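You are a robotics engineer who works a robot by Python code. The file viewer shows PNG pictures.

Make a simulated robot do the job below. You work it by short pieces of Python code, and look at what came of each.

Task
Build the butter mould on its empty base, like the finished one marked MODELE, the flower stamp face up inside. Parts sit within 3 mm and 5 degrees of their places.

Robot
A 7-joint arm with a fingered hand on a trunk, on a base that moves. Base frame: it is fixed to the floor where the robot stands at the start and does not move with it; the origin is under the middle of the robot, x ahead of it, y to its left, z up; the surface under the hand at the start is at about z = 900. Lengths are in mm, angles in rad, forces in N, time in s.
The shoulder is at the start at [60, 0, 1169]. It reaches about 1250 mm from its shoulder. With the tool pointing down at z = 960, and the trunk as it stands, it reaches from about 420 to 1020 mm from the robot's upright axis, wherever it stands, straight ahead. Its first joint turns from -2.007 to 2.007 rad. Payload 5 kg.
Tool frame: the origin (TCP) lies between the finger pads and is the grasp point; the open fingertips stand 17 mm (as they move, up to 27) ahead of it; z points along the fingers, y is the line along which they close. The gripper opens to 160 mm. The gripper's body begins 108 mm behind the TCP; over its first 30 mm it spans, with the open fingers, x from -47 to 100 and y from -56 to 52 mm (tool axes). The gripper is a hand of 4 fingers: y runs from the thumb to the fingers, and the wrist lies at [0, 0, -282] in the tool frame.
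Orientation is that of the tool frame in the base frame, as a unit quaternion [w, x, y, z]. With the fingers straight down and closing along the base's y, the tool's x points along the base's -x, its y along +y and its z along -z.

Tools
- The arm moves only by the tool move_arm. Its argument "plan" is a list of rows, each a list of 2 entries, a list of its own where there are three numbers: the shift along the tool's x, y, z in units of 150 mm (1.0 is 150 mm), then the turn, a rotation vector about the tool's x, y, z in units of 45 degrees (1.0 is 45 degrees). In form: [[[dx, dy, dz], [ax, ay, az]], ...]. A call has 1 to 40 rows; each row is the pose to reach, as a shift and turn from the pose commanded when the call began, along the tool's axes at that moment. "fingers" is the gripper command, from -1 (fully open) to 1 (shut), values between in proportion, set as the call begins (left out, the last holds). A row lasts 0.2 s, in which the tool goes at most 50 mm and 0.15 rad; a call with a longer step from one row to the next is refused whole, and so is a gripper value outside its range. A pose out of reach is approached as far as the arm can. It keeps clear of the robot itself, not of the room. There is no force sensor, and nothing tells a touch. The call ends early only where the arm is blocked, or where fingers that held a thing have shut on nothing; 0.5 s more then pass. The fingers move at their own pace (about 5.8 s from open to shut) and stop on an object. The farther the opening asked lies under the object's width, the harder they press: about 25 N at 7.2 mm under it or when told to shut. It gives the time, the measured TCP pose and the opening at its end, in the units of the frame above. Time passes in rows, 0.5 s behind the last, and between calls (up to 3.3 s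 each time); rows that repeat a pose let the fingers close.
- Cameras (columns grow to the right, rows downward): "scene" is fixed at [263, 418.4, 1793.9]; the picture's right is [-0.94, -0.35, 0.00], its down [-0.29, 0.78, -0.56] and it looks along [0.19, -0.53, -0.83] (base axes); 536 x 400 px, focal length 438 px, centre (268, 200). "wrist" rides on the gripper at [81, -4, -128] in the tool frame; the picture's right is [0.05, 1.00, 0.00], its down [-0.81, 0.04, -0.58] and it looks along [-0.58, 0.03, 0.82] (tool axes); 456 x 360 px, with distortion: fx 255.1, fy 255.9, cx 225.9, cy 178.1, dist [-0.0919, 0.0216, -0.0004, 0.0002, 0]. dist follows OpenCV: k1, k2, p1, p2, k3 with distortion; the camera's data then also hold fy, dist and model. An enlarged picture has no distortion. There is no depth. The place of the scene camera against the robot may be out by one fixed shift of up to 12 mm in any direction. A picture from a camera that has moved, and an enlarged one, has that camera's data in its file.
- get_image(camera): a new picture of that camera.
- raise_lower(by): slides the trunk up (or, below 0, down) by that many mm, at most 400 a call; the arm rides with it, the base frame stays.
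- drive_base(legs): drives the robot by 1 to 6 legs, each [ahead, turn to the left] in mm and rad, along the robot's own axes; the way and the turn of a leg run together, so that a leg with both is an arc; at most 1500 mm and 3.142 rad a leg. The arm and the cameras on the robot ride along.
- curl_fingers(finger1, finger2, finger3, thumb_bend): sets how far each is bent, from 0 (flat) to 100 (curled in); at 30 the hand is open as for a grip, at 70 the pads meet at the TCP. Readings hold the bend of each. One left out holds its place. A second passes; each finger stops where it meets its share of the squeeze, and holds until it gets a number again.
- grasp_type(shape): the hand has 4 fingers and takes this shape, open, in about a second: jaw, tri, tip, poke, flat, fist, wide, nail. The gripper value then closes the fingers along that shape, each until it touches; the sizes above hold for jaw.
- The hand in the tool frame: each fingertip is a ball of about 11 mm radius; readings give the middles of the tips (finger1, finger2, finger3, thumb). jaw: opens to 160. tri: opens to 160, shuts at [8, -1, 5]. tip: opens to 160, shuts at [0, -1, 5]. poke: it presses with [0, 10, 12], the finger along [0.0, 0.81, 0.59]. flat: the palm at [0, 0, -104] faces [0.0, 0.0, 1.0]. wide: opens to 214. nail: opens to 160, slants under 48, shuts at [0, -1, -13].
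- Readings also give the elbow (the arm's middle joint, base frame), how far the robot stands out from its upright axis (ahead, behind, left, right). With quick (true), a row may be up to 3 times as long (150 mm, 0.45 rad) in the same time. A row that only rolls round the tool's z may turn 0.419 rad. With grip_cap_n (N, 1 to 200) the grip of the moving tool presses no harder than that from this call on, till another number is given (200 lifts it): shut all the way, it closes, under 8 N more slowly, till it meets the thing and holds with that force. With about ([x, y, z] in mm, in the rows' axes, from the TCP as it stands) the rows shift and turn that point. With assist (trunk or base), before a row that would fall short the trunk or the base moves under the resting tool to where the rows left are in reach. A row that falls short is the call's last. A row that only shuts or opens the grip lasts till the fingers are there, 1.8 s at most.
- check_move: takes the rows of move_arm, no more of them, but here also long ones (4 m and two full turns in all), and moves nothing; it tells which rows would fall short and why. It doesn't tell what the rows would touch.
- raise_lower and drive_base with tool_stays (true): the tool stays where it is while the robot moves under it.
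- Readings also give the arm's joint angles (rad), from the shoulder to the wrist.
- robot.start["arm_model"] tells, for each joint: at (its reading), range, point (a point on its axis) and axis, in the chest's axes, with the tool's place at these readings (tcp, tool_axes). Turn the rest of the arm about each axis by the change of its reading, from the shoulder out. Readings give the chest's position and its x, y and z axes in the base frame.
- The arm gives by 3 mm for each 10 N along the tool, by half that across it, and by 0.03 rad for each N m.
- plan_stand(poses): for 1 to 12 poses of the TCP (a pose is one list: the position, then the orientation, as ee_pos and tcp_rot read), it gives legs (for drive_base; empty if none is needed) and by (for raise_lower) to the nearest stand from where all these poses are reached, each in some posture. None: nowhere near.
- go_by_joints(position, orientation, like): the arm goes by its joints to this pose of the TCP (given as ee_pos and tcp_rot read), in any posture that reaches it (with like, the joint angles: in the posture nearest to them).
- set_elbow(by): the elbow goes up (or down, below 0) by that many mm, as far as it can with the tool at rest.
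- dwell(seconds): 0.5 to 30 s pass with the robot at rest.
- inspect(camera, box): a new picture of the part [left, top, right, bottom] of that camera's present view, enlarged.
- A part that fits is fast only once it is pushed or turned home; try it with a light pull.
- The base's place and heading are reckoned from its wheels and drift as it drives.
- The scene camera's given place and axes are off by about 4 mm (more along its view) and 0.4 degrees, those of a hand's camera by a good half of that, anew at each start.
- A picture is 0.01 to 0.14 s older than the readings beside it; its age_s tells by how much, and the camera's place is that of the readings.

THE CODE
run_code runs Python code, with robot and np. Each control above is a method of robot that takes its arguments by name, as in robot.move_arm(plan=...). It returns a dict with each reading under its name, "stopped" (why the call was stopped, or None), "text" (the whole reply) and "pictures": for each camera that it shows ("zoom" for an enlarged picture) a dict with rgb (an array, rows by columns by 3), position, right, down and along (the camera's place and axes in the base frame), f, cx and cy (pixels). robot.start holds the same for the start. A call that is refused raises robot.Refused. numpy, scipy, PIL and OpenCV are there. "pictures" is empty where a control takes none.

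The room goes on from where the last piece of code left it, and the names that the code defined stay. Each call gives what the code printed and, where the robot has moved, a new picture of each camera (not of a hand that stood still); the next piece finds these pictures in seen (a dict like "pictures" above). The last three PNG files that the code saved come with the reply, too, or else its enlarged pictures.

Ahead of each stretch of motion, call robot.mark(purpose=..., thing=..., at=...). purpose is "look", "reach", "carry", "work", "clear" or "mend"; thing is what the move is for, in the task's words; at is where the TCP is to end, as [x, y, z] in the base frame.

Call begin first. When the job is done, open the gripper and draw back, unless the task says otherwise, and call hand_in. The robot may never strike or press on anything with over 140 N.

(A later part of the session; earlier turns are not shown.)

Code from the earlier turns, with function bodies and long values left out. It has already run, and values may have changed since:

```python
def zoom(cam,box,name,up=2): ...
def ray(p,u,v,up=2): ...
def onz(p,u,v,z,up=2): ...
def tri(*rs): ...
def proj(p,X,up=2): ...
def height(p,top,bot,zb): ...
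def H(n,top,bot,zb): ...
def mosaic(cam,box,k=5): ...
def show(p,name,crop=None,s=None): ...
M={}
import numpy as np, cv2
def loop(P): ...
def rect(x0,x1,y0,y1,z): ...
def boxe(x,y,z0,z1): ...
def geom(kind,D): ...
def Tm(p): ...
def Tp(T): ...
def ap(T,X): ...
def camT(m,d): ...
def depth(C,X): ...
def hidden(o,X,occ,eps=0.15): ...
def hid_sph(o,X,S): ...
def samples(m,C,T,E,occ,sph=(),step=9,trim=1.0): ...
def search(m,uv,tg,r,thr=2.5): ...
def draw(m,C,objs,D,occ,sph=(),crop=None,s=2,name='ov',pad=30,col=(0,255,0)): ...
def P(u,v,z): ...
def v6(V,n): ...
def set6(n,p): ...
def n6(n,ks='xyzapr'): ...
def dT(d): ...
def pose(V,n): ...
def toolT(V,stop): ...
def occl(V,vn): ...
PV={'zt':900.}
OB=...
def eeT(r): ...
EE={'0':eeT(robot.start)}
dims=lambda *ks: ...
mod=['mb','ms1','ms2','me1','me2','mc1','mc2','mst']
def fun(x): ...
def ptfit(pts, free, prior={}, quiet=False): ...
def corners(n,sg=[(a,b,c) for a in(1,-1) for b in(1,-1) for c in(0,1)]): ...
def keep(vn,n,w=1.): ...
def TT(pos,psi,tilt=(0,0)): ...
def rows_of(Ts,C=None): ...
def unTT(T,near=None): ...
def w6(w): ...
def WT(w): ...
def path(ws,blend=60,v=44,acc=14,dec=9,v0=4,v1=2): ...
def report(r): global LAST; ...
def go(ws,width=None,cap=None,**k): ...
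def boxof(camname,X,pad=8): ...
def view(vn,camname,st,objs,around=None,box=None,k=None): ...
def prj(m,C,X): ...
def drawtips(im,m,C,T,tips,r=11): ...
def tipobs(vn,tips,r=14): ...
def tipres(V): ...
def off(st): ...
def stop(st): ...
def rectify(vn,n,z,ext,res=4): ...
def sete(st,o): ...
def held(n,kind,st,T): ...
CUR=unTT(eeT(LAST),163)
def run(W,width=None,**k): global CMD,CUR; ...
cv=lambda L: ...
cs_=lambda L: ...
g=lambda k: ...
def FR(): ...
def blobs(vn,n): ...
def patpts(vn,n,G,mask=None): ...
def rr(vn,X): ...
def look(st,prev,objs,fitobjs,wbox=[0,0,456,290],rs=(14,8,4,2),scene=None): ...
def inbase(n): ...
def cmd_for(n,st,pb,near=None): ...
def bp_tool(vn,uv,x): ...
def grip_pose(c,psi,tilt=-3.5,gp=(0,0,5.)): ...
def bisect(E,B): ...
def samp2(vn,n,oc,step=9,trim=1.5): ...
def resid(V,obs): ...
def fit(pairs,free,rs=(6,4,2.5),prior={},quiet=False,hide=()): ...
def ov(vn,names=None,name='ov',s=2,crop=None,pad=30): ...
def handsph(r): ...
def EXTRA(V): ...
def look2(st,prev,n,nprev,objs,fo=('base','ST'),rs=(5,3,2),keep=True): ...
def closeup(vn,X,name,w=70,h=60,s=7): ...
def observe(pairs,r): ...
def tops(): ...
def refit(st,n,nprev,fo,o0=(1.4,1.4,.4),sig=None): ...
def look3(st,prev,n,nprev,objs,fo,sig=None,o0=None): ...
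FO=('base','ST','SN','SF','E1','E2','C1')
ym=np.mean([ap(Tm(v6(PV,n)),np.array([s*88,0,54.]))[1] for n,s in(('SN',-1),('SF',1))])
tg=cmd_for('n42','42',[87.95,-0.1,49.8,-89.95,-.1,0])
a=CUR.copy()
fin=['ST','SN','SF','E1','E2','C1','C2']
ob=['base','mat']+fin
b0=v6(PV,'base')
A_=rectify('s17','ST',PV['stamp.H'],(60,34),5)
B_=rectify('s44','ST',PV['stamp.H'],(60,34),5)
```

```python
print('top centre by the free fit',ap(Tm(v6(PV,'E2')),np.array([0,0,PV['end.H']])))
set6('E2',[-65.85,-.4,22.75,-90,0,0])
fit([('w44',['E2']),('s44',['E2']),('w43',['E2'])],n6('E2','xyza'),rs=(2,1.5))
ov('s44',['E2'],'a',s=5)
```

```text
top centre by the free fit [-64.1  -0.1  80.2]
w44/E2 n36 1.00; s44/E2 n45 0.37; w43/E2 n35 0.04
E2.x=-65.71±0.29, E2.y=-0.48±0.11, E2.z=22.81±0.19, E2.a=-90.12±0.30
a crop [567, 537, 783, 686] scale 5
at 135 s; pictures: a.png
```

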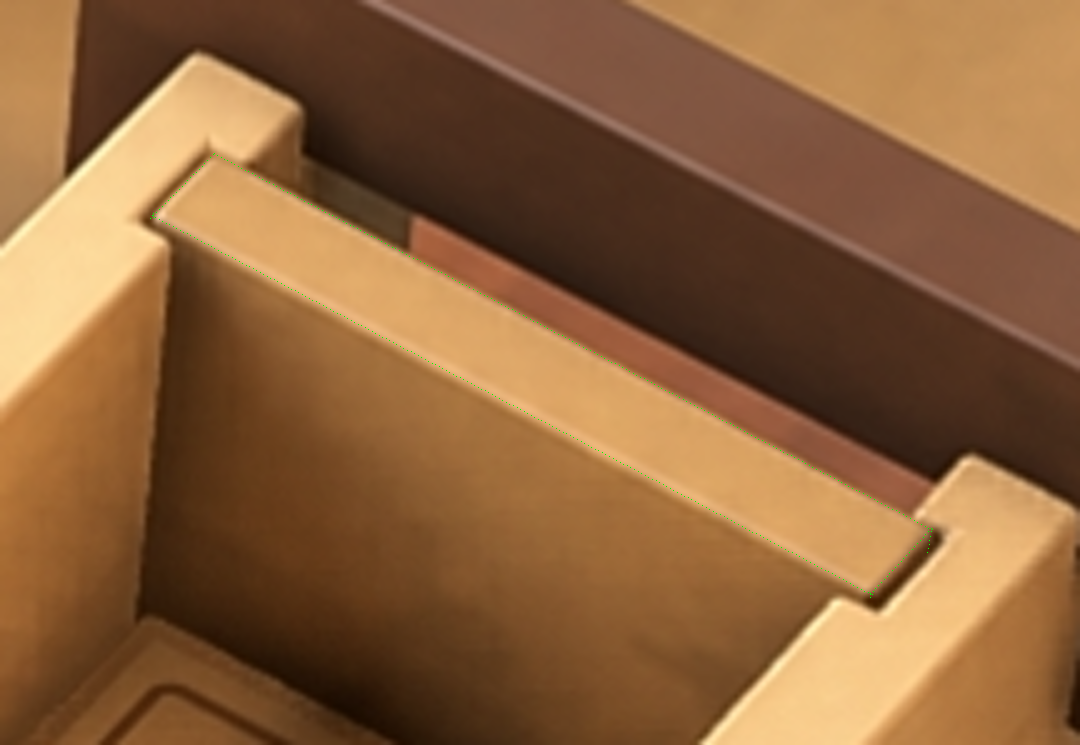

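Request:
hand_in()

```text
Handed in.
```

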